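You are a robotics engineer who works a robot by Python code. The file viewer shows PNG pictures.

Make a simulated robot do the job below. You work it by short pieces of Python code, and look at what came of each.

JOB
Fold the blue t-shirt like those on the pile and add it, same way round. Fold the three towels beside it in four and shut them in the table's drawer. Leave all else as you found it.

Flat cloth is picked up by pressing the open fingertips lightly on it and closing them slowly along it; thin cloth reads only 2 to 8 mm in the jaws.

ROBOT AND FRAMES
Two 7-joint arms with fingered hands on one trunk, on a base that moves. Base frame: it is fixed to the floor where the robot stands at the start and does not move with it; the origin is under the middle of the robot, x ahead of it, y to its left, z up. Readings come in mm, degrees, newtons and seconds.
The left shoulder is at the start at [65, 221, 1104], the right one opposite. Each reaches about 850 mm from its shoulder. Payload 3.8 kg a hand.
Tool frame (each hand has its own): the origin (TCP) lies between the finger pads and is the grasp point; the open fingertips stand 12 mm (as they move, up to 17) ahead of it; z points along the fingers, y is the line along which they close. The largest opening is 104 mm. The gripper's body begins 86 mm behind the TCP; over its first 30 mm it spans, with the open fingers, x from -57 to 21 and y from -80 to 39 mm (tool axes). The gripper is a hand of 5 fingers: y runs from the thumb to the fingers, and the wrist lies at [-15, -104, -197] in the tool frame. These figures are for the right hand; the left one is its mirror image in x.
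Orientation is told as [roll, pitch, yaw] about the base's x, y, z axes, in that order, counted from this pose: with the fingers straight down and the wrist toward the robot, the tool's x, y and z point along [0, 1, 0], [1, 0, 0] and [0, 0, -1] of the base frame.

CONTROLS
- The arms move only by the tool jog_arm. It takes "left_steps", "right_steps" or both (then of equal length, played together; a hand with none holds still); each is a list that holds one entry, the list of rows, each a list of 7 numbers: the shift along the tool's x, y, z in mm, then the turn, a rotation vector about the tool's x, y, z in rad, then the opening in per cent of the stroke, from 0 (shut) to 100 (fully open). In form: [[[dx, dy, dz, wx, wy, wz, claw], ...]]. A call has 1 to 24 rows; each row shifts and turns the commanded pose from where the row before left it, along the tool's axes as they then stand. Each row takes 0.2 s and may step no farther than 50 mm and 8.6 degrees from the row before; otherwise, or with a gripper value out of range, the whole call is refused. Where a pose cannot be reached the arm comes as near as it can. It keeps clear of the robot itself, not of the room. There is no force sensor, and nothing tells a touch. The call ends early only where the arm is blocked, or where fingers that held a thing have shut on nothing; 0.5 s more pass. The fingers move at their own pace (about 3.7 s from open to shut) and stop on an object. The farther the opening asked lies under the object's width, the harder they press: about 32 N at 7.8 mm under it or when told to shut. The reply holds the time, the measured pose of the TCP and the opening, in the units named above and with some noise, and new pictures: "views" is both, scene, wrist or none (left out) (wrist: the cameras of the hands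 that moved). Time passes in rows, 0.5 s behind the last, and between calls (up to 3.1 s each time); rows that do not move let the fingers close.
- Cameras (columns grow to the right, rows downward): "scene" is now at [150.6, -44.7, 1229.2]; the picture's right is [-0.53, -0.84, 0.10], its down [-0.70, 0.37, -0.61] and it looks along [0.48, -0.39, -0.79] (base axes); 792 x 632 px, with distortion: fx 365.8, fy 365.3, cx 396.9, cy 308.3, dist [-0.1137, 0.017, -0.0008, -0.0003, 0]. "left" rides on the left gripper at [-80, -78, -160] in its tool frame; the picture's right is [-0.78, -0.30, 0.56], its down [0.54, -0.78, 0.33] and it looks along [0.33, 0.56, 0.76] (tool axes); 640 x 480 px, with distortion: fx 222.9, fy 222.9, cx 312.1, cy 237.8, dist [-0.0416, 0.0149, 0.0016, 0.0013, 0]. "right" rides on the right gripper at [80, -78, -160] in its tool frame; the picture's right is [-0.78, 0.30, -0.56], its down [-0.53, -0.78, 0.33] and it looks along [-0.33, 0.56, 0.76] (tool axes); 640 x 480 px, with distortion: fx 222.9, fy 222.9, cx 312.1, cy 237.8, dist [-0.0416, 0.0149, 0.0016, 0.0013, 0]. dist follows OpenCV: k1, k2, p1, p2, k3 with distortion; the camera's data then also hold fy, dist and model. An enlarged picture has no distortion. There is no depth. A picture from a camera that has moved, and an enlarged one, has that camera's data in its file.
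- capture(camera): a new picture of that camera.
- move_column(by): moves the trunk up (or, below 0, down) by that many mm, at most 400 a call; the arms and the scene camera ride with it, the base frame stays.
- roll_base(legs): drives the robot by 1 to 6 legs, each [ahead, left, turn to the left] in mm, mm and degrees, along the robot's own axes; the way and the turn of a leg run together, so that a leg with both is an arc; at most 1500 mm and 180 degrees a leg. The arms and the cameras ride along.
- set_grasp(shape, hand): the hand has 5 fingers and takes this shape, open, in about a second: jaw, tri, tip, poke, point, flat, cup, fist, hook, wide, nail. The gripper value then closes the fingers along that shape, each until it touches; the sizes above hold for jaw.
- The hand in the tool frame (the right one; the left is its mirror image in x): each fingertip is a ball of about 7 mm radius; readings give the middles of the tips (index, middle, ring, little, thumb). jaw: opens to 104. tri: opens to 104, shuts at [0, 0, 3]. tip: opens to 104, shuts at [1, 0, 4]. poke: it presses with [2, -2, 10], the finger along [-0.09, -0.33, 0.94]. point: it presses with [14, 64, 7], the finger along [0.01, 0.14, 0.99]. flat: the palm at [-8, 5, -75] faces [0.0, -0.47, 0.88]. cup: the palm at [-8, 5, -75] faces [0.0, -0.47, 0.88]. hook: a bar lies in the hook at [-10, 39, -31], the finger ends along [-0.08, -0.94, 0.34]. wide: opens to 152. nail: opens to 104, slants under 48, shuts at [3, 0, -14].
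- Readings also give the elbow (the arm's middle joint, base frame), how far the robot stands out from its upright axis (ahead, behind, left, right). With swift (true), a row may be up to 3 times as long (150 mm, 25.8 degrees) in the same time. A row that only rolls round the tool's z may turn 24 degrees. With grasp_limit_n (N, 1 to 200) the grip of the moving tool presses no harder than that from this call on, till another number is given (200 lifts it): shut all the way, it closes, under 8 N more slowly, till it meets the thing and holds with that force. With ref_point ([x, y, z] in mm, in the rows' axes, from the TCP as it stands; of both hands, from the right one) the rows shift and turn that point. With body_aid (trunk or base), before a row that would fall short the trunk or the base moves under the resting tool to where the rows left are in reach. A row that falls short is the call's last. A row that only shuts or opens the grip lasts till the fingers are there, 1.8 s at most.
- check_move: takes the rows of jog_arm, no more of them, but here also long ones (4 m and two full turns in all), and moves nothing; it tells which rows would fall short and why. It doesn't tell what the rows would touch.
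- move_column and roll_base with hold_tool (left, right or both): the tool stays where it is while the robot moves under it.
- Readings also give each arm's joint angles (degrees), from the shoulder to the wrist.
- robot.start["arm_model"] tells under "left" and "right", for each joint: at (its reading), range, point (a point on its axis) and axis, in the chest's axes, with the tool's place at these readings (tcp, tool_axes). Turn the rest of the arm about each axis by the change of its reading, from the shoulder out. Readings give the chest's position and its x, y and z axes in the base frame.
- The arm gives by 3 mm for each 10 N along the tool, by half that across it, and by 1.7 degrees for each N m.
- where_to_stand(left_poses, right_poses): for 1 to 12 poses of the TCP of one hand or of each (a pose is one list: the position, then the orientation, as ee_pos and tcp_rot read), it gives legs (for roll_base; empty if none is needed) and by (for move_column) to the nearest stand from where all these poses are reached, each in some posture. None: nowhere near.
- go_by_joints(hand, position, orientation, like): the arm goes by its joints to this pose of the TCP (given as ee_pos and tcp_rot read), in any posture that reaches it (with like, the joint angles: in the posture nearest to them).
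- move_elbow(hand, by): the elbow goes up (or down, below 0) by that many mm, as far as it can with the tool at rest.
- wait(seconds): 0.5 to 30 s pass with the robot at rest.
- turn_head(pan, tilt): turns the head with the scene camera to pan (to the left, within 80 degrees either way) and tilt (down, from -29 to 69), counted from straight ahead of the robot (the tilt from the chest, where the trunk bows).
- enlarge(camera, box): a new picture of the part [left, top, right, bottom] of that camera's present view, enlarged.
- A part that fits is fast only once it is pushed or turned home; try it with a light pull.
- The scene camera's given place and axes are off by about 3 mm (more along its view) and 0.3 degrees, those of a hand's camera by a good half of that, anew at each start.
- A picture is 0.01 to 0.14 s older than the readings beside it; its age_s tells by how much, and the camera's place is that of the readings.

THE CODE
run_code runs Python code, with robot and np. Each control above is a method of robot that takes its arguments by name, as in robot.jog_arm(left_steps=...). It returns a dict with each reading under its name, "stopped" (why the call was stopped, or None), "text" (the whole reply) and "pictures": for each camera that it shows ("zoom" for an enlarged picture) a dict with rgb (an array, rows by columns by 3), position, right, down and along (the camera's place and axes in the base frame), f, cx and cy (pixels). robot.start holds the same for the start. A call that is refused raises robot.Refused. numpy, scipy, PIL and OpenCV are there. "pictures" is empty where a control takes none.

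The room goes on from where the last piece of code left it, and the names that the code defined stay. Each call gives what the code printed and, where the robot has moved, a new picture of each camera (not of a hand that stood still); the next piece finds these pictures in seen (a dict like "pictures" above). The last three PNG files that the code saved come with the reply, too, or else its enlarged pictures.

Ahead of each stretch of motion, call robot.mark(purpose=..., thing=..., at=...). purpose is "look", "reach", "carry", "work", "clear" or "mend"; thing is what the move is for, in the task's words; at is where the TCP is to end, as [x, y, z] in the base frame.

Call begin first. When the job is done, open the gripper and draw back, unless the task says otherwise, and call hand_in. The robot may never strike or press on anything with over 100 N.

Request:
begin()

```text
The code runs in /workdir/runs/start0.
t: 0.0
left_ee_pos: [506.1, -72.2, 1129.1]
left_tcp_rot: [-0.1, 0.4, -0.3]
left_opening: 103.7
left_shape: jaw
left_fingertips: [[-6.6, 58.0, 2.8], [11.2, 58.9, 3.6], [28.5, 58.8, 0.1], [43.6, 56.8, -19.2], [-0.1, -58.8, 2.1]]
left_joint angles: [123.1, 10.7, -76.9, 86.9, -104.9, 98.9, -106.8]
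left_elbow: [333.0, 247.0, 1219.9]
right_ee_pos: [331.4, -396.0, 862.5]
right_tcp_rot: [0.0, -0.1, 0.6]
right_opening: 103.7
right_shape: jaw
right_fingertips: [[6.4, 57.8, 3.3], [-10.9, 58.9, 3.6], [-27.8, 58.9, 0.5], [-42.9, 56.4, -18.9], [-0.6, -58.4, 1.8]]
right_joint angles: [27.2, 142.5, -55.0, 143.2, 18.6, -5.3, 98.0]
right_elbow: [20.1, -418.1, 1317.1]
trunk travel left (down, up): [-186.0, 271.0]
robot x, y, heading: [0.9, 3.3, -0.0]
stands out: [580.0, 320.0, 320.0, 480.0]
chest position: [25.6, -0.1, 1110.8]
chest axes: [[0.9816, 0.0, -0.1911], [0.0, 1.0, 0.0001], [0.1911, -0.0001, 0.9816]]
head pan, tilt: [-32.5, 42.9]
at 0 s; pictures: scene, right, left
```

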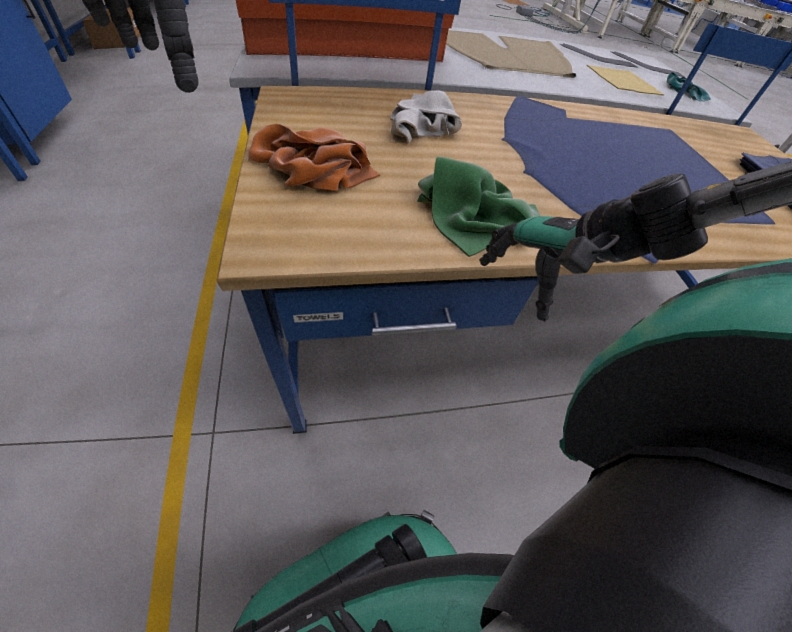

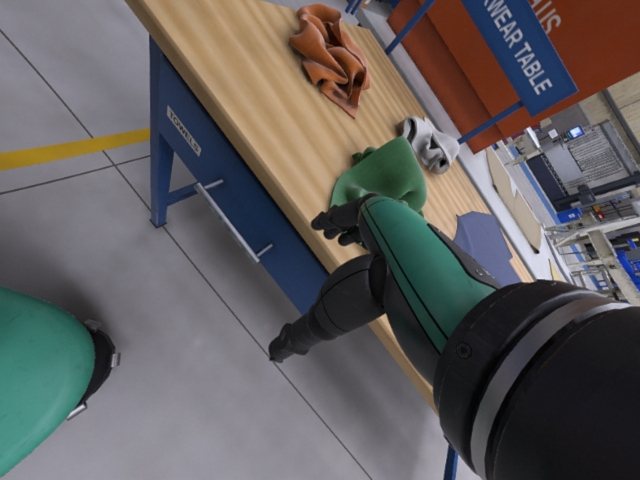

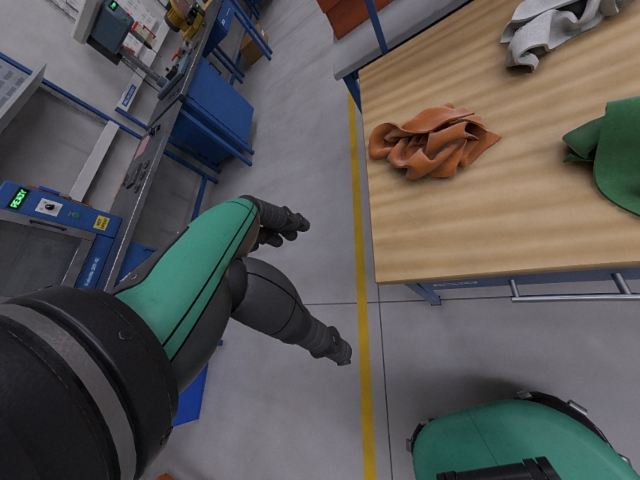

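```python
import numpy as np, cv2, json
from PIL import Image
print(robot.start.keys())
for k,v in robot.start.items():
    if k not in ('pictures','text'): print(k, v)
for k,p in robot.start['pictures'].items():
    print(k,{a:(b if a!='rgb' else b.shape) for a,b in p.items()})
print([m for m in dir(robot) if not m.startswith('_')])
```

```text
dict_keys(['stopped', 'text', 't', 'left_ee_pos', 'left_tcp_rot', 'left_opening', 'left_shape', 'left_fingertips', 'left_joint angles', 'left_elbow', 'right_ee_pos', 'right_tcp_rot', 'right_opening', 'right_shape', 'right_fingertips', 'right_joint angles', 'right_elbow', 'trunk travel left (down, up)', 'robot x, y, heading', 'stands out', 'chest position', 'chest axes', 'head pan, tilt', 'pictures', 'arm_model'])
stopped None
t 0.0
left_ee_pos [506.1, -72.2, 1129.1]
left_tcp_rot [-0.1, 0.4, -0.3]
left_opening 103.7
left_shape jaw
left_fingertips [[-6.6, 58.0, 2.8], [11.2, 58.9, 3.6], [28.5, 58.8, 0.1], [43.6, 56.8, -19.2], [-0.1, -58.8, 2.1]]
left_joint angles [123.1, 10.7, -76.9, 86.9, -104.9, 98.9, -106.8]
left_elbow [333.0, 247.0, 1219.9]
right_ee_pos [331.4, -396.0, 862.5]
right_tcp_rot [0.0, -0.1, 0.6]
right_opening 103.7
right_shape jaw
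right_fingertips [[6.4, 57.8, 3.3], [-10.9, 58.9, 3.6], [-27.8, 58.9, 0.5], [-42.9, 56.4, -18.9], [-0.6, -58.4, 1.8]]
right_joint angles [27.2, 142.5, -55.0, 143.2, 18.6, -5.3, 98.0]
right_elbow [20.1, -418.1, 1317.1]
trunk travel left (down, up) [-186.0, 271.0]
robot x, y, heading [0.9, 3.3, -0.0]
stands out [580.0, 320.0, 320.0, 480.0]
chest position [25.6, -0.1, 1110.8]
chest axes [[0.9816, 0.0, -0.1911], [0.0, 1.0, 0.0001], [0.1911, -0.0001, 0.9816]]
head pan, tilt [-32.5, 42.9]
arm_model {'left': {'at': [123.07, 10.7, -76.94, 86.9, -104.93, 98.91, -106.83], 'range': [[-66.0, 170.0], [-23.0, 147.0], [-147.0, 147.0], [2.0, 144.0], [-164.0, 164.0], [-115.0, 115.0], [-172.0, 172.0]], 'point': [[39.7, 152.2, 0.2], [39.7, 221.2, 0.2], [111.8, 237.5, 47.2], [281.0, 247.1, 165.3], [312.9, 154.9, 214.0], [329.1, -56.1, 284.6], [369.7, -56.3, 247.5]], 'axis': [[0.0, -1.0, 0.0001], [-0.5458, 0.0001, 0.8379], [-0.8233, -0.1856, -0.5363], [0.5668, -0.2221, -0.7933], [-0.0726, 0.9457, -0.3167], [0.6469, 0.2863, 0.7067], [-0.7387, 0.0052, 0.674]], 'slides': [False, False, False, False, False, False, False], 'tcp': [468.0, -72.1, 110.0], 'tool_axes': [[0.0061, 1.0, -0.001], [0.9829, -0.0058, 0.1843], [0.1843, -0.0022, -0.9829]]}, 'right': {'at': [27.19, 142.54, -55.02, 143.24, 18.64, -5.35, 98.03], 'range': [[-66.0, 170.0], [-23.0, 147.0], [-147.0, 147.0], [2.0, 144.0], [-164.0, 164.0], [-115.0, 115.0], [-172.0, 172.0]], 'point': [[39.7, -152.0, 0.2], [39.7, -221.0, 0.2], [7.9, -274.3, 62.1], [-44.5, -417.8, 201.1], [43.4, -433.7, 138.5], [206.7, -411.8, -11.8], [247.7, -411.5, -48.5]], 'axis': [[0.0, -1.0, 0.0001], [-0.8894, 0.0, -0.4572], [-0.3629, -0.6081, 0.7061], [0.5694, 0.4551, 0.6846], [0.7322, 0.098, -0.674], [0.659, 0.1483, 0.7374], [0.745, 0.0058, -0.667]], 'slides': [False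, False, False, False, False, False, False], 'tcp': [347.2, -395.9, -185.1], 'tool_axes': [[-0.0101, 0.9999, -0.0026], [0.981, 0.0104, 0.1936], [0.1936, -0.0006, -0.9811]]}}
scene {'position': array([ 150.6,  -44.7, 1229.2]), 'right': array([-0.5271, -0.8436,  0.1025]), 'down': array([-0.7034,  0.3654, -0.6096]), 'along': array([ 0.4768, -0.3934, -0.786 ]), 'f': 365.8, 'cx': 396.9, 'cy': 308.3, 'fy': 365.3, 'dist': array([-0.1137,  0.017 , -0.0008, -0.0003,  0.    ]), 'model': 'radial', 'age_s': 0.042, 'rgb': (632, 792, 3)}
right {'position': array([ 252.5, -316.8, 1022.9]), 'right': array([ 0.3028, -0.7727,  0.5579]), 'down': array([-0.771 , -0.5427, -0.3332]), 'along': array([ 0.5602, -0.3293, -0.7601]), 'f': 222.9, 'cx': 312.1, 'cy': 237.8, 'fy': 222.9, 'dist': array([-0.0416,  0.0149,  0.0016,  0.0013,  0.    ]), 'model': 'radial', 'age_s': 0.038, 'rgb': (480, 640, 3)}
left {'position': array([ 429.5, -151. , 1289.7]), 'right': array([-0.3055, -0.7755, -0.5525]), 'down': array([-0.776 ,  0.5391, -0.3274]), 'along': array([ 0.5517,  0.3288, -0.7665]), 'f': 222.9, 'cx': 312.1, 'cy': 237.8, 'fy': 222.9, 'dist': array([-0.0416,  0.0149,  0.0016,  0.0013,  0.    ]), 'model': 'radial', 'age_s': 0.03, 'rgb': (480, 640, 3)}
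['Refused', 'start']
at 0 s; pictures: none, as the robot has not moved
```

```python
from scipy.spatial.transform import Rotation as Rot
np.set_printoptions(precision=1,suppress=True,linewidth=160)
def Kof(p): return np.array([[p['f'],0,p['cx']],[0,p.get('fy',p['f']),p['cy']],[0,0,1.]])
def Dof(p):
    d=p.get('dist',None)
    return np.zeros(5) if d is None else np.array(d,float)
def Rof(p): return np.array([p['right'],p['down'],p['along']],float).T
def ray(p,uv):
    n=cv2.undistortPointsIter(np.array([[uv]],float),Kof(p),Dof(p),None,None,(cv2.TERM_CRITERIA_COUNT|cv2.TERM_CRITERIA_EPS,50,1e-9))[0,0]
    d=Rof(p)@np.array([n[0],n[1],1.]); return np.array(p['position'],float),d/np.linalg.norm(d)
def onz(p,uv,z):
    o,d=ray(p,uv); return o+d*(z-o[2])/d[2]
def proj(p,X):
    X=np.atleast_2d(np.array(X,float)); c=(X-p['position'])@Rof(p)
    x=c[:,0]/c[:,2]; y=c[:,1]/c[:,2]; k1,k2,p1,p2,k3=Dof(p); r2=x*x+y*y
    s=1+k1*r2+k2*r2**2+k3*r2**3
    xd=x*s+2*p1*x*y+p2*(r2+2*x*x); yd=y*s+p1*(r2+2*y*y)+2*p2*x*y
    K=Kof(p); uv=np.c_[K[0,0]*xd+K[0,2],K[1,1]*yd+K[1,2]]
    uv[(c[:,2]<=0)|(r2>4)]=-1e4
    return uv
def tri(obs):
    A=np.zeros((3,3));b=np.zeros(3);R=[ray(p,uv) for p,uv in obs]
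    for o,d in R:
        M=np.eye(3)-np.outer(d,d);A+=M;b+=M@o
    X=np.linalg.solve(A,b)
    return X,np.array([np.linalg.norm(np.cross(X-o,d)) for o,d in R])
def crop(p,box,s=4,name='c.png',grid=20):
    l,t,r,b=box; im=cv2.resize(np.ascontiguousarray(p['rgb'][t:b,l:r]),None,fx=s,fy=s,interpolation=cv2.INTER_CUBIC)
    if grid:
        for u in range((l//grid+1)*grid,r,grid):
            x=int((u-l+.5)*s);cv2.line(im,(x,0),(x,8),(255,255,0),1);cv2.putText(im,str(u),(x-12,20),0,.35,(255,255,0),1)
        for v in range((t//grid+1)*grid,b,grid):
            y=int((v-t+.5)*s);cv2.line(im,(0,y),(8,y),(255,255,0),1);cv2.putText(im,str(v),(10,y+4),0,.35,(255,255,0),1)
    Image.fromarray(im).save(name)
S0=robot.start['pictures']
print(tri([(S0['scene'],(218,279)),(S0['left'],(376,280))]))
print(tri([(S0['scene'],(261,86)),(S0['left'],(358,70))]))
print(tri([(S0['scene'],(380,175)),(S0['left'],(501,137)),(S0['right'],(355,119))]))
print(tri([(S0['scene'],(373,331)),(S0['left'],(511,299)),(S0['right'],(196,185))]))
print(tri([(S0['scene'],(455,326)),(S0['right'],(257,261))]))
crop(S0['scene'],(200,60,600,350),3,'a.png')
```

```text
(array([587.8, -45.7, 797.9]), array([1.6, 1.6]))
(array([1272.9, -341. ,  801.7]), array([3.8, 3.8]))
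(array([ 707. , -402.3,  817.8]), array([1.2, 5.1, 4.1]))
(array([ 452.5, -248.2,  693.2]), array([0.2, 3. , 3. ]))
(array([ 391.3, -384.4,  697.6]), array([2., 2.]))
at 0 s; pictures: a.png
```

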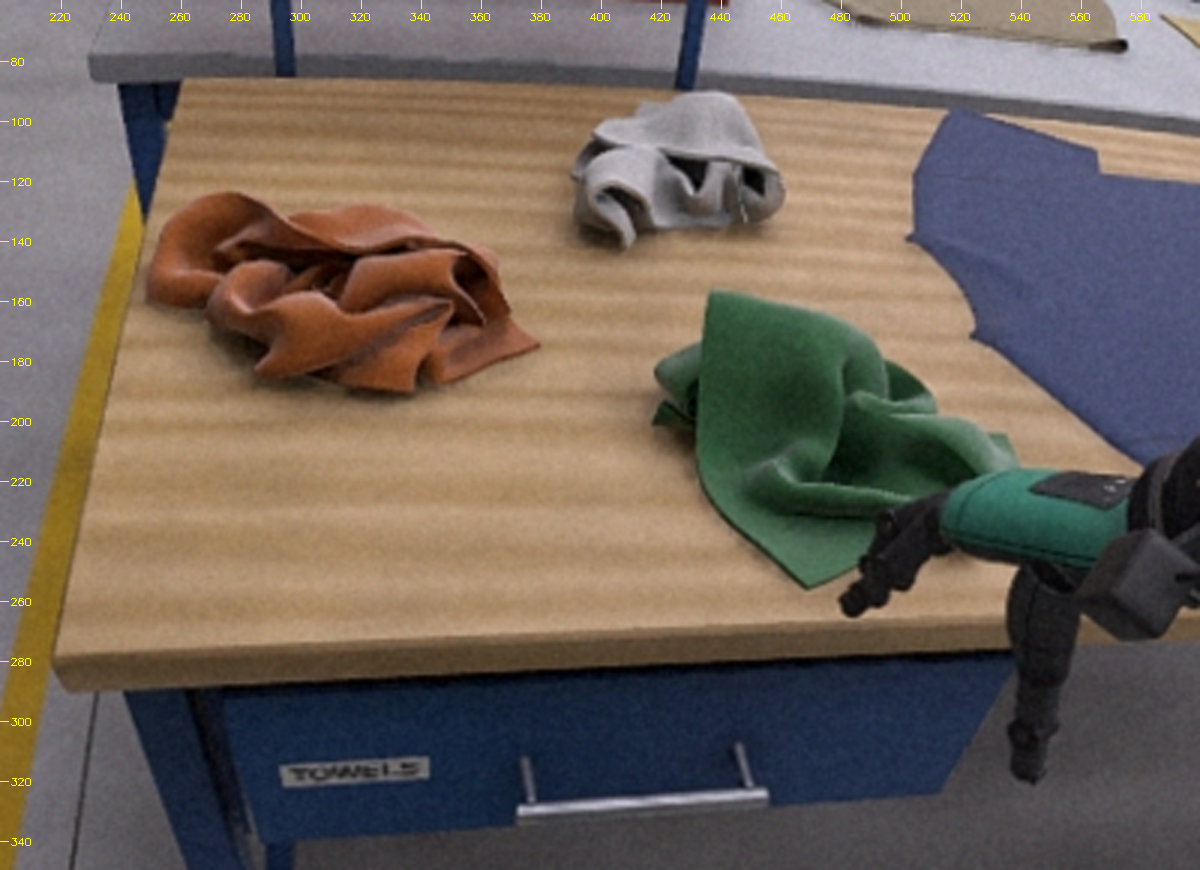

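```python
p=S0['scene']
for uv in [(218,278),(300,275),(400,272),(480,269),(620,264),(700,260),(770,256),(261,86),(400,89),(600,102),(745,126),(240,180),(252,120)]:
    print(uv,onz(p,uv,800))
p=S0['left']
for uv in [(376,280),(500,272),(630,264),(358,70),(367,180)]: print(uv,onz(p,uv,800))
```

```text
(218, 278) [588.6 -44.8 800. ]
(300, 275) [ 537.2 -158.9  800. ]
(400, 272) [ 471.9 -303.5  800. ]
(480, 269) [ 417.  -430.5  800. ]
(620, 264) [ 303.4 -697.7  800. ]
(700, 260) [ 222.1 -901.3  800. ]
(770, 256) [  132.5 -1131.8   800. ]
(261, 86) [1279.9 -338.9  800. ]
(400, 89) [1120.3 -714.   800. ]
(600, 102) [  866.  -1406.6   800. ]
(745, 126) [  551.8 -2082.7   800. ]
(240, 180) [ 830.9 -151.3  800. ]
(252, 120) [1077.2 -251.4  800. ]
(376, 280) [586.5 -47.8 800. ]
(500, 272) [ 493.4 -247.2  800. ]
(630, 264) [ 435.3 -374.3  800. ]
(358, 70) [1273.7 -345.   800. ]
(367, 180) [ 835.8 -153.2  800. ]
at 0 s; pictures: none, as the robot has not moved
```

```python
robot.mark(purpose="look",thing="blue t-shirt and the pile",at=[331,-396,862])
r=robot.turn_head(pan=-62,tilt=25)
print(r['text'])
P1=r['pictures']['scene']
```

```text
t: 1.3
left_ee_pos: [506.1, -72.2, 1129.2]
left_tcp_rot: [-0.1, 0.4, -0.3]
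left_opening: 103.7
left_shape: jaw
left_fingertips: [[-6.6, 58.0, 2.8], [11.2, 58.9, 3.6], [28.5, 58.8, 0.1], [43.6, 56.8, -19.2], [-0.1, -58.8, 2.1]]
left_joint angles: [123.1, 10.7, -76.9, 86.9, -104.9, 98.9, -106.8]
left_elbow: [333.0, 247.0, 1219.9]
right_ee_pos: [331.3, -396.0, 862.5]
right_tcp_rot: [0.0, -0.1, 0.6]
right_opening: 103.7
right_shape: jaw
right_fingertips: [[6.4, 57.8, 3.3], [-10.9, 58.9, 3.6], [-27.8, 58.9, 0.5], [-42.9, 56.4, -18.9], [-0.6, -58.4, 1.8]]
right_joint angles: [27.2, 142.5, -55.0, 143.2, 18.6, -5.3, 98.0]
right_elbow: [20.1, -418.1, 1317.1]
trunk travel left (down, up): [-186.0, 271.0]
robot x, y, heading: [0.9, 3.3, -0.0]
stands out: [580.0, 320.0, 320.0, 480.0]
chest position: [25.6, -0.1, 1110.8]
chest axes: [[0.9816, 0.0, -0.1911], [0.0, 1.0, 0.0001], [0.1911, -0.0001, 0.9816]]
head pan, tilt: [-62.0, 25.0]
at 1 s; pictures: scene
```

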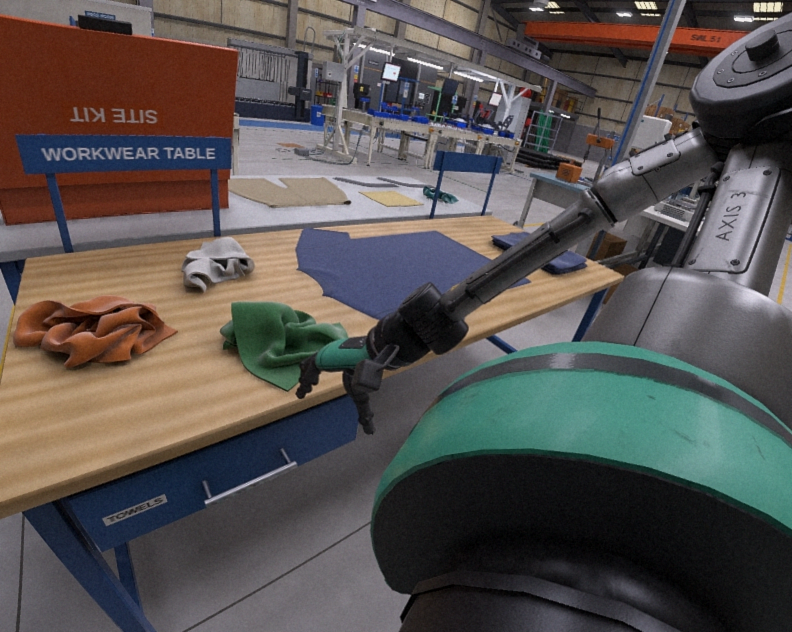

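```python
TH=np.radians(-23.2); O=np.array([588.,-45.,0.])
RT=Rot.from_euler('z',TH).as_matrix()
def T2B(x): return O+RT@np.array(x,float)
def B2T(x): return RT.T@(np.array(x,float)-O)
ZT=800.
def topview(p,u=(-100,850),v=(100,-2000),s=0.6,z=None,name='top.png',grid=100,marks=()):
    z=ZT if z is None else z
    us=np.arange(u[1],u[0],-1/s); vs=np.arange(v[0],v[1],-1/s)
    U,V=np.meshgrid(us,vs,indexing='ij')
    X=np.stack([U.ravel(),V.ravel(),np.full(U.size,z)],1)@RT.T+O
    uv=proj(p,X).astype(np.float32).reshape(U.shape+(2,))
    im=cv2.remap(np.ascontiguousarray(p['rgb']),uv[...,0],uv[...,1],cv2.INTER_CUBIC)
    if grid:
        ov=im.copy()
        for g in range(int(np.ceil(u[0]/grid))*grid,int(u[1]),grid):
            y=int(round((u[1]-g)*s));cv2.line(ov,(0,y),(im.shape[1],y),(255,255,255),1)
        for g in range(int(np.ceil(v[1]/grid))*grid,int(v[0]),grid):
            x=int(round((v[0]-g)*s));cv2.line(ov,(x,0),(x,im.shape[0]),(255,255,255),1)
        im=cv2.addWeighted(im,.8,ov,.2,0)
        for g in range(int(np.ceil(u[0]/grid))*grid,int(u[1]),grid):
            y=int(round((u[1]-g)*s));cv2.putText(im,str(g),(2,y-2),0,.4,(255,255,0),1)
        for g in range(int(np.ceil(v[1]/grid))*grid,int(v[0]),grid):
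            x=int(round((v[0]-g)*s));cv2.putText(im,str(g),(x+2,12),0,.4,(255,255,0),1)
    for m in marks:
        cv2.drawMarker(im,(int((v[0]-m[1])*s),int((u[1]-m[0])*s)),(255,0,0),cv2.MARKER_CROSS,10,1)
    if name: Image.fromarray(im).save(name)
    return im
topview(P1,v=(100,-2200),name='top1.png'); topview(S0['scene'],v=(100,-2200),name='top0.png')
z=robot.enlarge(camera='scene',box=[470,190,630,300])
Image.fromarray(z['pictures']['zoom']['rgb']).save('z.png')
print({a:(b if a!='rgb' else b.shape) for a,b in z['pictures']['zoom'].items()})
```

```text
{'position': array([ 129.6,  -81.5, 1261.4]), 'right': array([-0.9, -0.5,  0.2]), 'down': array([-0.4,  0.4, -0.9]), 'along': array([ 0.3, -0.8, -0.5]), 'f': 1659.2, 'cx': -333.0, 'cy': 620.2, 'age_s': 0.047, 'rgb': (632, 792, 3)}
at 1 s; pictures: top1.png, top0.png, z.png
```

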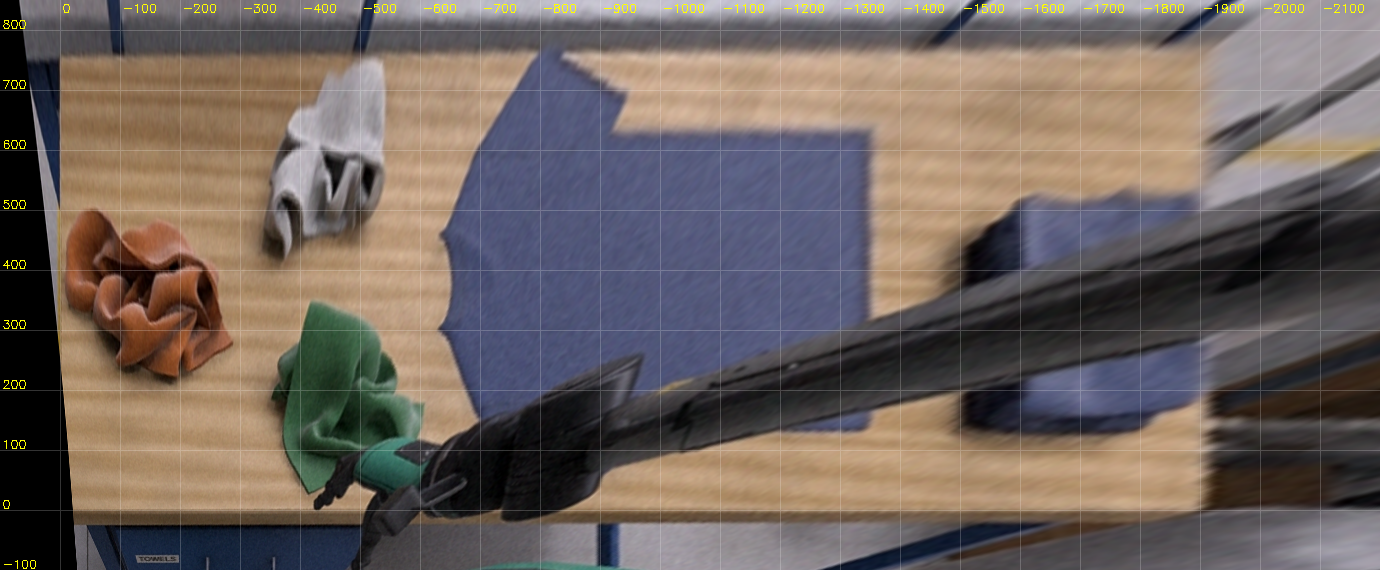

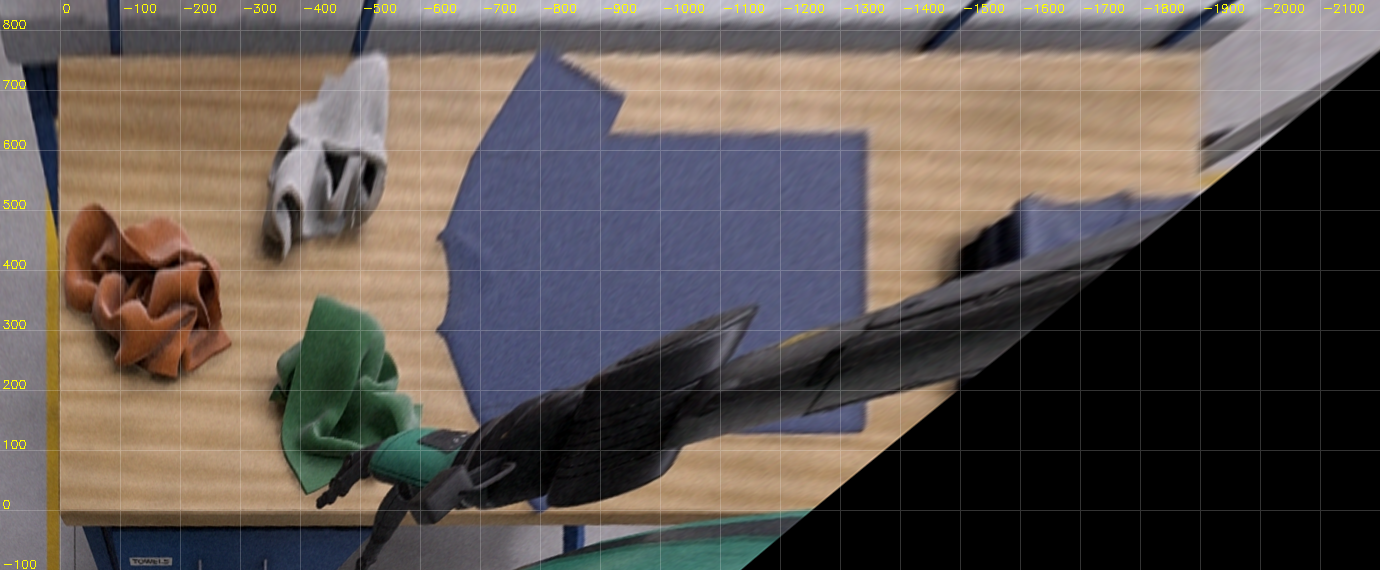

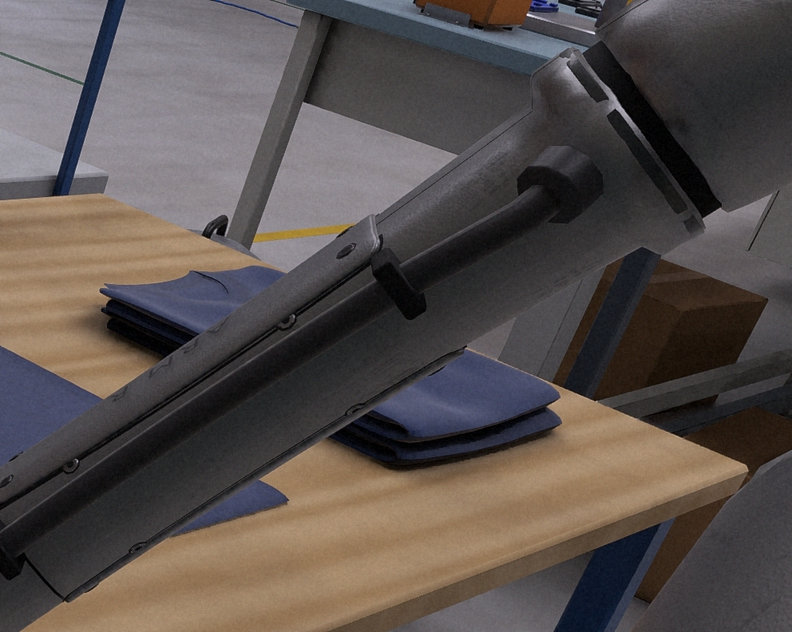

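```python
from scipy.optimize import least_squares
AM=robot.start['arm_model']
R0=np.array([[0,1,0],[1,0,0],[0,0,-1.]]).T   # columns = tool axes
def rpy2R(rpy): return Rot.from_euler('xyz',rpy,degrees=True).as_matrix()@R0
def R2rpy(R): return Rot.from_matrix(R@R0.T).as_euler('xyz',degrees=True)
def fk(h,q,pts=False):
    m=AM[h];R=np.eye(3);t=np.zeros(3);P=[]
    for i in range(7):
        a=np.array(m['axis'][i]);a=a/np.linalg.norm(a);p=np.array(m['point'][i])
        P.append(R@p+t)
        Ri=Rot.from_rotvec(a*np.radians(q[i]-m['at'][i])).as_matrix()
        t=R@(p-Ri@p)+t;R=R@Ri
    pos=R@np.array(m['tcp'])+t;Rt=R@np.array(m['tool_axes']).T
    return (pos,Rt,np.array(P)) if pts else (pos,Rt)
for h in ('left','right'):
    for q in ([0]*7,[0,20,0,90,0,0,0],[30,30,0,90,0,0,0]):
        pos,Rt,P=fk(h,q,True);print(h,q,pos,'\n',np.round(Rt,2).tolist(),'\n',P.round().tolist())
import inspect
print(robot.start['text'])
r=robot.where_to_stand(left_poses=[list(T2B([700,-800,800]))+[0,0,-23.2]],right_poses=[list(T2B([620,-1330,800]))+[0,0,-23.2]])
print(r)
```

```text
left [0, 0, 0, 0, 0, 0, 0] [   4.7  206.1 -840.2] 
 [[-0.0, 0.8, -0.6], [1.0, -0.0, -0.0], [-0.0, -0.6, -0.8]] 
 [[40.0, 152.0, 0.0], [40.0, 221.0, 0.0], [40.0, 221.0, -87.0], [69.0, 221.0, -292.0], [40.0, 221.0, -397.0], [40.0, 221.0, -620.0], [40.0, 221.0, -675.0]]
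left [0, 20, 0, 90, 0, 0, 0] [ 617.8  329.1 -340.1] 
 [[-0.0, 0.6, 0.8], [0.94, -0.27, 0.21], [0.34, 0.75, -0.57]] 
 [[40.0, 152.0, 0.0], [40.0, 221.0, 0.0], [40.0, 251.0, -82.0], [69.0, 321.0, -274.0], [174.0, 331.0, -302.0], [397.0, 331.0, -302.0], [452.0, 331.0, -302.0]]
left [30, 30, 0, 90, 0, 0, 0] [698.5 386.6  15.2] 
 [[-0.25, 0.18, 0.95], [0.87, -0.4, 0.3], [0.43, 0.9, -0.05]] 
 [[40.0, 152.0, 0.0], [40.0, 221.0, 0.0], [78.0, 265.0, -65.0], [192.0, 367.0, -204.0], [296.0, 382.0, -174.0], [489.0, 382.0, -62.0], [536.0, 382.0, -35.0]]
right [0, 0, 0, 0, 0, 0, 0] [   4.7 -206.2 -840.3] 
 [[0.0, 0.8, -0.6], [1.0, -0.0, -0.0], [-0.0, -0.6, -0.8]] 
 [[40.0, -152.0, 0.0], [40.0, -221.0, 0.0], [40.0, -221.0, -87.0], [69.0, -221.0, -292.0], [40.0, -221.0, -397.0], [40.0, -221.0, -620.0], [40.0, -221.0, -675.0]]
right [0, 20, 0, 90, 0, 0, 0] [ 617.7 -329.1 -340. ] 
 [[0.0, 0.6, 0.8], [0.94, 0.27, -0.21], [-0.34, 0.75, -0.57]] 
 [[40.0, -152.0, 0.0], [40.0, -221.0, 0.0], [40.0, -251.0, -82.0], [69.0, -321.0, -274.0], [174.0, -331.0, -302.0], [397.0, -331.0, -302.0], [452.0, -331.0, -302.0]]
right [30, 30, 0, 90, 0, 0, 0] [ 698.4 -386.5   15.3] 
 [[0.25, 0.17, 0.95], [0.87, 0.4, -0.3], [-0.43, 0.9, -0.05]] 
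 [[40.0, -152.0, 0.0], [40.0, -221.0, 0.0], [78.0, -265.0, -66.0], [192.0, -367.0, -204.0], [296.0, -382.0, -174.0], [489.0, -382.0, -62.0], [536.0, -382.0, -35.0]]
t: 0.0
left_ee_pos: [506.1, -72.2, 1129.1]
left_tcp_rot: [-0.1, 0.4, -0.3]
left_opening: 103.7
left_shape: jaw
left_fingertips: [[-6.6, 58.0, 2.8], [11.2, 58.9, 3.6], [28.5, 58.8, 0.1], [43.6, 56.8, -19.2], [-0.1, -58.8, 2.1]]
left_joint angles: [123.1, 10.7, -76.9, 86.9, -104.9, 98.9, -106.8]
left_elbow: [333.0, 247.0, 1219.9]
right_ee_pos: [331.4, -396.0, 862.5]
right_tcp_rot: [0.0, -0.1, 0.6]
right_opening: 103.7
right_shape: jaw
right_fingertips: [[6.4, 57.8, 3.3], [-10.9, 58.9, 3.6], [-27.8, 58.9, 0.5], [-42.9, 56.4, -18.9], [-0.6, -58.4, 1.8]]
right_joint angles: [27.2, 142.5, -55.0, 143.2, 18.6, -5.3, 98.0]
right_elbow: [20.1, -418.1, 1317.1]
trunk travel left (down, up): [-186.0, 271.0]
robot x, y, heading: [0.9, 3.3, -0.0]
stands out: [580.0, 320.0, 320.0, 480.0]
chest position: [25.6, -0.1, 1110.8]
chest axes: [[0.9816, 0.0, -0.1911], [0.0, 1.0, 0.0001], [0.1911, -0.0001, 0.9816]]
head pan, tilt: [-32.5, 42.9]
{'stopped': None, 'text': 'legs: None\nby: None', 'legs': None, 'by': None, 'pictures': {}}
at 1 s; pictures: scene
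```

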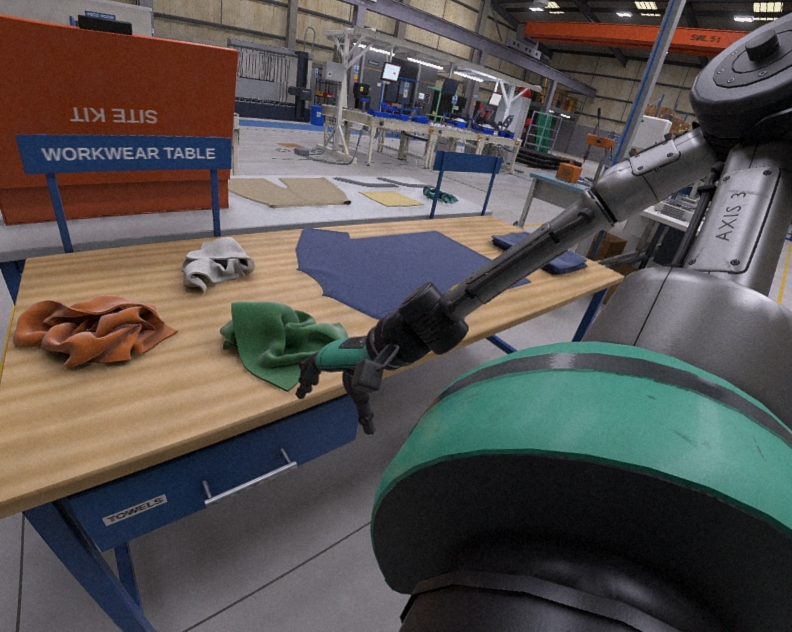

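```python
crop(S0['scene'],(220,480,560,632),3,'a.png'); crop(S0['left'],(390,370,640,480),4,'b.png')
CH0=(np.array(robot.start['chest position']),np.array(robot.start['chest axes']).T)
def swivel_ik(h,pos,R,chest,q0,w=0.02,qref=None):
    c,Rc=chest; pc=Rc.T@(np.array(pos)-c); Rr=Rc.T@R
    rg=np.array(AM[h]['range']); qref=np.array(q0 if qref is None else qref,float)
    def f(q):
        p,Rt=fk(h,q)
        return np.r_[p-pc,200*Rot.from_matrix(Rt@Rr.T).as_rotvec(),w*(q-qref)]
    s=least_squares(f,np.clip(q0,rg[:,0]+2.1,rg[:,1]-2.1),bounds=(rg[:,0]+2,rg[:,1]-2))
    e=f(s.x); P=fk(h,s.x,True)[2]
    return s.x,np.linalg.norm(e[:3]),np.degrees(np.linalg.norm(e[3:6])/200),c+Rc@P[3]
for h,sg in (('left',1),('right',-1)):
    for pos in ([380,330,1000],[500,300,810],[700,300,810],[400,100,810]):
        for q0 in ([10,50,-20,100,60,30,0],[10,50,-20,100,-60,30,0],[30,70,-60,100,0,0,0],[30,70,60,100,0,0,0],[0,40,0,100,120,-60,0]):
            q,e1,e2,el=swivel_ik(h,[pos[0],sg*pos[1],pos[2]],rpy2R([0,0,0]),CH0,q0)
            print(h,pos,q,round(e1),round(e2),el)
```

```text
left [380, 330, 1000] [  0.4  63.8  42.2 141.6  72.6 -98.4  31.6] 0 0 [ 65.7 491.8 990. ]
left [380, 330, 1000] [  13.2   55.3   33.3  141.6   66.9 -107.5   28.2] 0 0 [ 95.4 470.4 951.5]
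left [380, 330, 1000] [ 65.9 118.2 -39.5 141.6  93.1 -57.5  36.7] 0 0 [ -21.5  487.4 1191.9]
left [380, 330, 1000] [ -4.9  66.1  46.3 141.6  74.2 -95.6  32.5] 0 0 [  57.2  496.7 1002.6]
left [380, 330, 1000] [   3.9   61.9   39.6  141.6   71.4 -100.5   30.9] 0 0 [ 72.3 487.6 980.6]
left [500, 300, 810] [-31.9 113.1  18.9 121.2  49.9 -38.1  71.8] 0 0 [ 169.1  486.  1174.7]
left [500, 300, 810] [ 15.   52.5  -6.6 121.3  38.3 -74.8  29.2] 0 0 [106.6 450.6 925.3]
left [500, 300, 810] [ 42.8  77.5 -44.9 121.2  47.4 -58.   48.7] 0 0 [ 126.5  501.7 1043.4]
left [500, 300, 810] [ 14.2  45.7  -2.9 121.3  35.3 -78.5  24.2] 0 0 [105.5 429.  900.3]
left [500, 300, 810] [ 15.2  53.2  -7.1 121.2  38.6 -74.3  29.8] 0 0 [106.9 452.8 928.3]
left [700, 300, 810] [ 63.   35.7 -38.9  68.   41.9 -64.1  16.4] 0 0 [274.1 376.5 968.9]
left [700, 300, 810] [ 54.   13.   -1.   68.   13.5 -74.3  -4.1] 0 0 [280.5 286.  915.4]
left [700, 300, 810] [ 65.2  37.7 -43.8  68.   44.8 -62.5  18.3] 0 0 [274.6 383.4 978.1]
left [700, 300, 810] [ 54.3   7.6   6.4  68.    7.  -75.2  -9. ] 0 0 [284.2 262.9 913.1]
left [700, 300, 810] [ 60.3  32.5 -32.   68.   37.5 -66.4  13.4] 0 0 [273.9 364.9 956.2]
left [400, 100, 810] [   1.7   -2.1  -23.1  139.6  162.    95.8 -166.8] 0 0 [ 44.4 198.9 811.4]
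left [400, 100, 810] [ -3.5 -14.7 -20.7 139.6 -25.1 -91.2   1.6] 0 0 [ 21.5 136.9 825.5]
left [400, 100, 810] [ 26.9  36.8 -42.4 139.6   9.9 -98.8  54.6] 0 0 [153.  380.1 873. ]
left [400, 100, 810] [  8.3  12.  -27.3 139.6  -8.8 -99.1  27. ] 0 0 [ 77.1 268.3 814. ]
left [400, 100, 810] [ 21.4  31.3 -37.6 139.6   5.5 -99.7  48.1] 0 0 [134.2 357.4 852.9]
right [380, 330, 1000] [  0.4  63.8  42.1 141.6  72.6 -98.4  31.7] 0 0 [  65.8 -492.   990.3]
right [380, 330, 1000] [  13.3   55.4   33.2  141.6   67.  -107.5   28.2] 0 0 [  95.4 -470.7  951.9]
right [380, 330, 1000] [ 65.8 118.1 -39.4 141.6  93.1 -57.6  36.8] 0 0 [ -21.2 -487.6 1191.8]
right [380, 330, 1000] [ -4.9  66.1  46.3 141.6  74.2 -95.6  32.5] 0 0 [  57.3 -496.9 1002.9]
right [380, 330, 1000] [   3.9   62.    39.5  141.6   71.4 -100.5   31. ] 0 0 [  72.4 -487.8  981. ]
right [500, 300, 810] [-32.  113.2  19.  121.2  49.9 -38.   71.9] 0 0 [ 169.4 -485.8 1174.9]
right [500, 300, 810] [ 15.1  52.4  -6.6 121.2  38.3 -74.8  29.2] 0 0 [ 106.9 -450.4  925. ]
right [500, 300, 810] [ 42.8  77.4 -44.9 121.2  47.4 -58.   48.7] 0 0 [ 126.7 -501.6 1043.1]
right [500, 300, 810] [ 14.3  45.6  -2.9 121.2  35.2 -78.5  24.1] 0 0 [ 105.7 -428.8  900.1]
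right [500, 300, 810] [ 15.3  53.2  -7.1 121.2  38.6 -74.4  29.8] 0 0 [ 107.1 -452.8  928.2]
right [700, 300, 810] [ 63.   35.7 -38.9  67.9  41.9 -64.1  16.4] 0 0 [ 274.3 -376.5  969. ]
right [700, 300, 810] [ 54.1  12.9  -1.   67.9  13.5 -74.3  -4.1] 0 0 [ 280.6 -286.   915.5]
right [700, 300, 810] [ 65.2  37.7 -43.8  67.9  44.8 -62.5  18.3] 0 0 [ 274.7 -383.4  978.1]
right [700, 300, 810] [ 54.3   7.6   6.4  67.9   7.  -75.2  -9. ] 0 0 [ 284.3 -262.8  913.2]
right [700, 300, 810] [ 60.3  32.5 -32.   67.9  37.5 -66.4  13.4] 0 0 [ 274.1 -364.9  956.3]
right [400, 100, 810] [   1.7   -2.1  -23.1  139.6  162.    95.8 -166.8] 0 0 [  44.4 -199.   811.3]
right [400, 100, 810] [ -3.4 -14.7 -20.7 139.6 -25.1 -91.2   1.6] 0 0 [  21.8 -136.8  825.5]
right [400, 100, 810] [ 26.9  36.7 -42.3 139.6   9.9 -98.8  54.6] 0 0 [ 153.2 -379.8  872.8]
right [400, 100, 810] [  8.3  11.9 -27.3 139.6  -8.9 -99.1  27. ] 0 0 [  77.3 -268.   813.9]
right [400, 100, 810] [ 21.4  31.2 -37.6 139.6   5.5 -99.7  48. ] 0 0 [ 134.5 -357.2  852.8]
at 1 s; pictures: a.png, b.png
```

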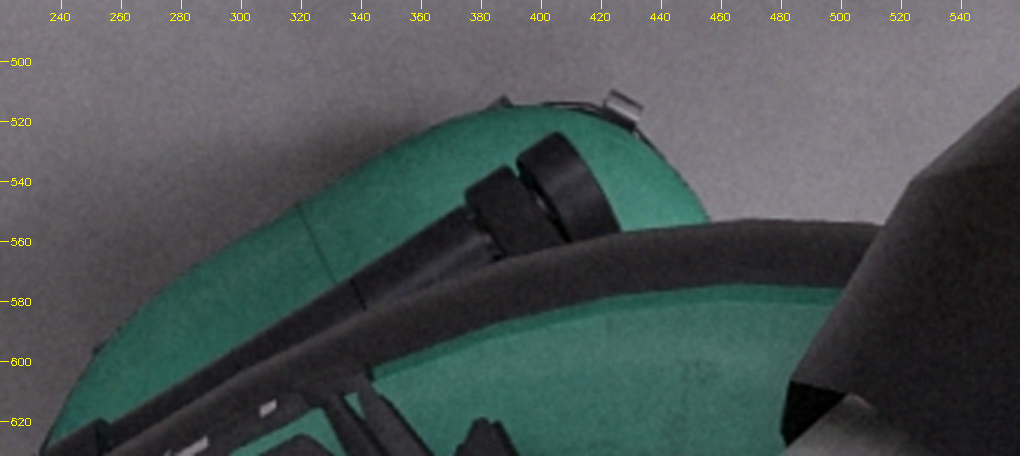

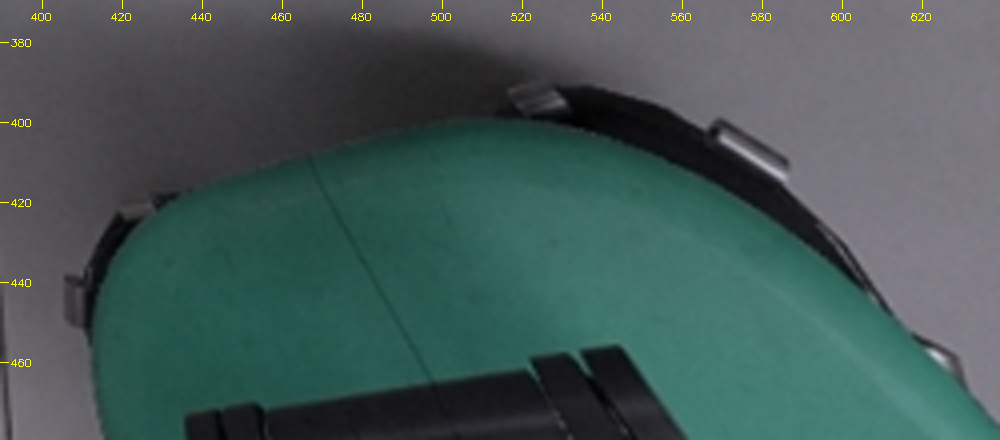

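```python
print('knee R end',tri([(S0['scene'],(407,524)),(S0['left'],(545,456))]))
print('knee R gap',tri([(S0['scene'],(391,534)),(S0['left'],(533,457))]))
print('knee L',tri([(S0['scene'],(255,620)),(S0['left'],(455,471))]))
print('seam',tri([(S0['scene'],(320,547)),(S0['left'],(467,408))]))
print('bumper',tri([(S0['scene'],(427,514)),(S0['left'],(577,406)),(S0['right'],(117,359))]))
print('bumper2',tri([(S0['scene'],(388,513)),(S0['left'],(523,394)),(S0['right'],(92,324))]))
for uv in [(480,559),(400,565),(340,585),(280,612)]:
    print(uv,[onz(S0['scene'],uv,z).round() for z in (1150,1100,1000,900,800)])
```

```text
knee R end (array([ 175.3, -146.3,  528.8]), array([16.6, 16.6]))
knee R gap (array([ 173.9, -120.6,  511.8]), array([11.7, 11.7]))
knee L (array([165.1,  99.4, 467.7]), array([28.5, 28.5]))
seam (array([233.9,  -7.5, 267.8]), array([0., 0.]))
bumper (array([ 167.4, -277. ,  195.4]), array([3.2, 4.4, 4.2]))
bumper2 (array([ 221.8, -181.4,  222.5]), array([3.5, 5.6, 2.3]))
(480, 559) [array([ 140.,  -66., 1150.]), array([ 133.,  -80., 1100.]), array([ 119., -107., 1000.]), array([ 105., -135.,  900.]), array([  91., -162.,  800.])]
(400, 565) [array([ 147.,  -53., 1150.]), array([ 145.,  -58., 1100.]), array([ 141.,  -68., 1000.]), array([136., -79., 900.]), array([132., -89., 800.])]
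(340, 585) [array([ 150.,  -42., 1150.]), array([ 150.,  -40., 1100.]), array([ 149.,  -37., 1000.]), array([148., -33., 900.]), array([147., -29., 800.])]
(280, 612) [array([ 151.,  -31., 1150.]), array([ 152.,  -22., 1100.]), array([ 153.,   -5., 1000.]), array([154.,  13., 900.]), array([155.,  30., 800.])]
at 1 s; pictures: none, as the robot has not moved
```

```python
for x in (750,800,850,900,950,1000,1100):
    for pit in (0,-25):
        r=robot.where_to_stand(left_poses=[[x,221,805,0,pit,0]],right_poses=[[x,-221,805,0,pit,0]])
        print(x,pit,r['legs'],r['by'])
print(rpy2R([0,-25,0]))
```

```text
750 0 [[75.0, 0.0, 0.0]] -100.0
750 -25 [] -100.0
800 0 [[150.0, 0.0, 0.0]] 0.0
800 -25 [[75.0, 0.0, 0.0]] -100.0
850 0 [[150.0, 0.0, 0.0]] -100.0
850 -25 [[75.0, 0.0, 0.0]] -100.0
900 0 [[225.0, 0.0, 0.0]] -100.0
900 -25 [[150.0, 0.0, 0.0]] -100.0
950 0 [[300.0, 75.0, 0.0]] 0.0
950 -25 [[225.0, 0.0, 0.0]] -100.0
1000 0 [[300.0, 75.0, 0.0]] -100.0
1000 -25 [[225.0, 0.0, 0.0]] -100.0
1100 0 [[450.0, 225.0, 0.0]] -100.0
1100 -25 [[375.0, 150.0, 0.0]] -100.0
[[ 0.   0.9  0.4]
 [ 1.   0.   0. ]
 [ 0.   0.4 -0.9]]
at 1 s; pictures: scene
```

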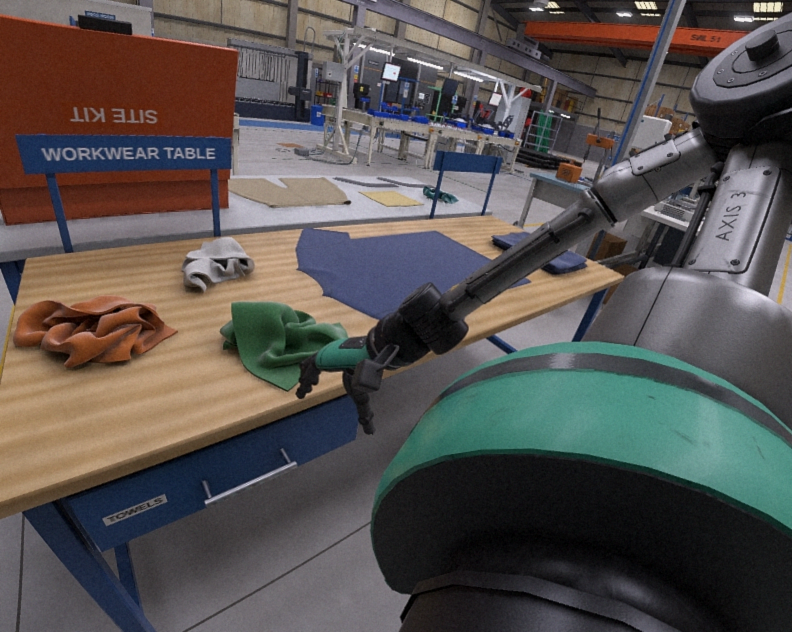

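```python
ST={}
def upd(r):
    for k,v in r.items():
        if k not in ('pictures','text'): ST[k]=v
    return r
upd(robot.start)
def base_T():
    x,y,h=ST['robot x, y, heading']; t=B2T([x,y,0]); return t[0],t[1],h-np.degrees(TH)
def leg_to(u,v,hd=0):
    x,y,h=ST['robot x, y, heading']; g=T2B([u,v,0])[:2]-[x,y]; a=np.radians(h)
    return [float(g@[np.cos(a),np.sin(a)]),float(g@[-np.sin(a),np.cos(a)]),float(hd+np.degrees(TH)-h)]
def brief(r=None):
    print('t',ST['t'],'stopped',ST['stopped'],'base(T)',np.round(base_T(),1),'chest z',ST['chest position'][2])
    for h in ('left','right'):
        R=RT.T@rpy2R(ST[h+'_tcp_rot'])
        print(' ',h,'T',B2T(ST[h+'_ee_pos']),'rpyT',R2rpy(R),'open',ST[h+'_opening'],'q',np.round(ST[h+'_joint angles']),'elb',B2T(ST[h+'_elbow']).round())
print(base_T(),leg_to(-558,-300,0))
# first leg: turn square while starting sideways; second: on along the table
robot.mark(purpose="reach",thing="blue t-shirt",at=[float(a) for a in T2B([-229,-1406,862])])
a=np.radians(-23.2)
r=upd(robot.roll_base(legs=[[-30,-150,-23.2],[0,-670,0]]))
brief(); print(r['stands out'])
```

```text
(np.float64(-558.651751909991), np.float64(-186.88905823481963), np.float64(23.2)) [-43.96009218170618, -104.22101622481956, -23.2]
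t 7.4 stopped None base(T) [ -549.3 -1003.1     1.4] chest z 1111.0
  left T [  -41.8 -1063.9  1129.1] rpyT [-0.1  0.4  1.2] open 103.7 q [ 123.   11.  -77.   87. -105.   99. -107.] elb [-223. -749. 1220.]
  right T [ -208.3 -1392.    862.1] rpyT [ 0.  -0.1  2.1] open 103.7 q [ 27. 142. -55. 143.  19.  -5.  98.] elb [ -518. -1422.  1317.]
[580.0, 370.0, 350.0, 480.0]
at 7 s; pictures: scene, right, left
```

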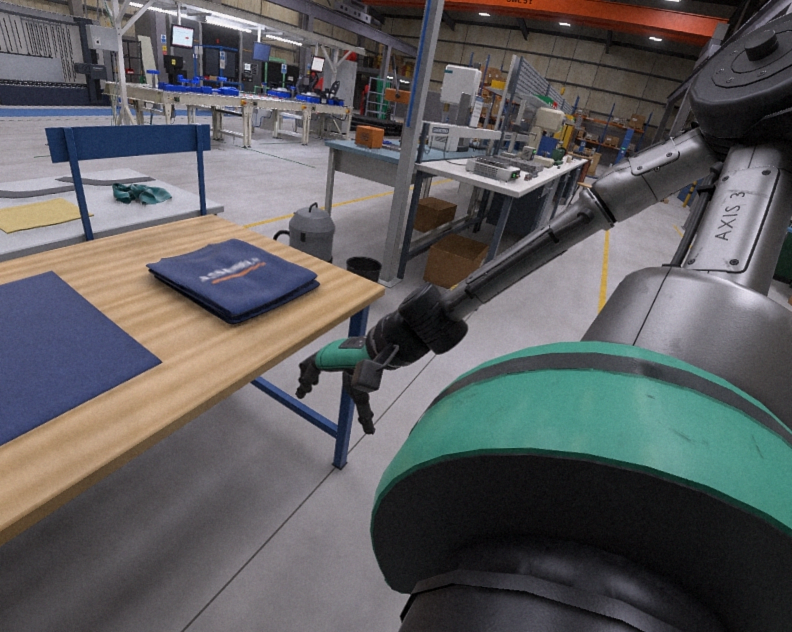

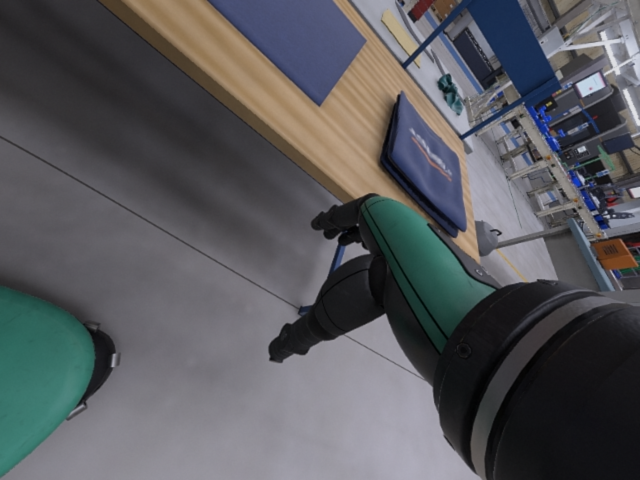

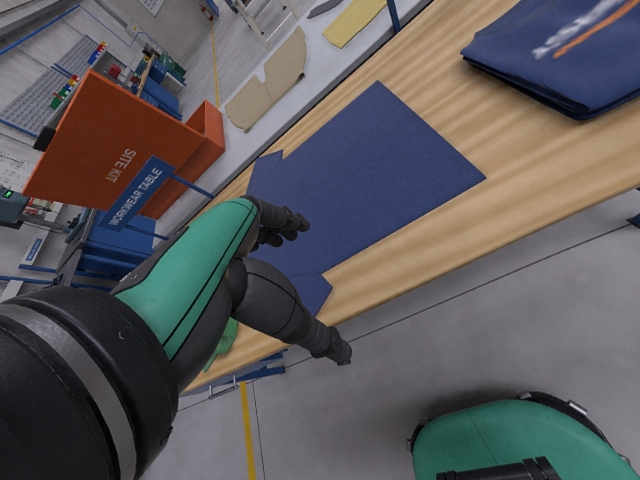

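```python
S1=dict(seen)
z=robot.enlarge(camera='scene',box=[140,215,330,340]); Z1=z['pictures']['zoom']; Image.fromarray(Z1['rgb']).save('z1.png')
z=robot.enlarge(camera='left',box=[450,0,640,140]); Z2=z['pictures']['zoom']; Image.fromarray(Z2['rgb']).save('z2.png')
z=robot.enlarge(camera='right',box=[340,80,520,245]); Z3=z['pictures']['zoom']; Image.fromarray(Z3['rgb']).save('z3.png')
```

```text
at 7 s; pictures: z1.png, z2.png, z3.png
```

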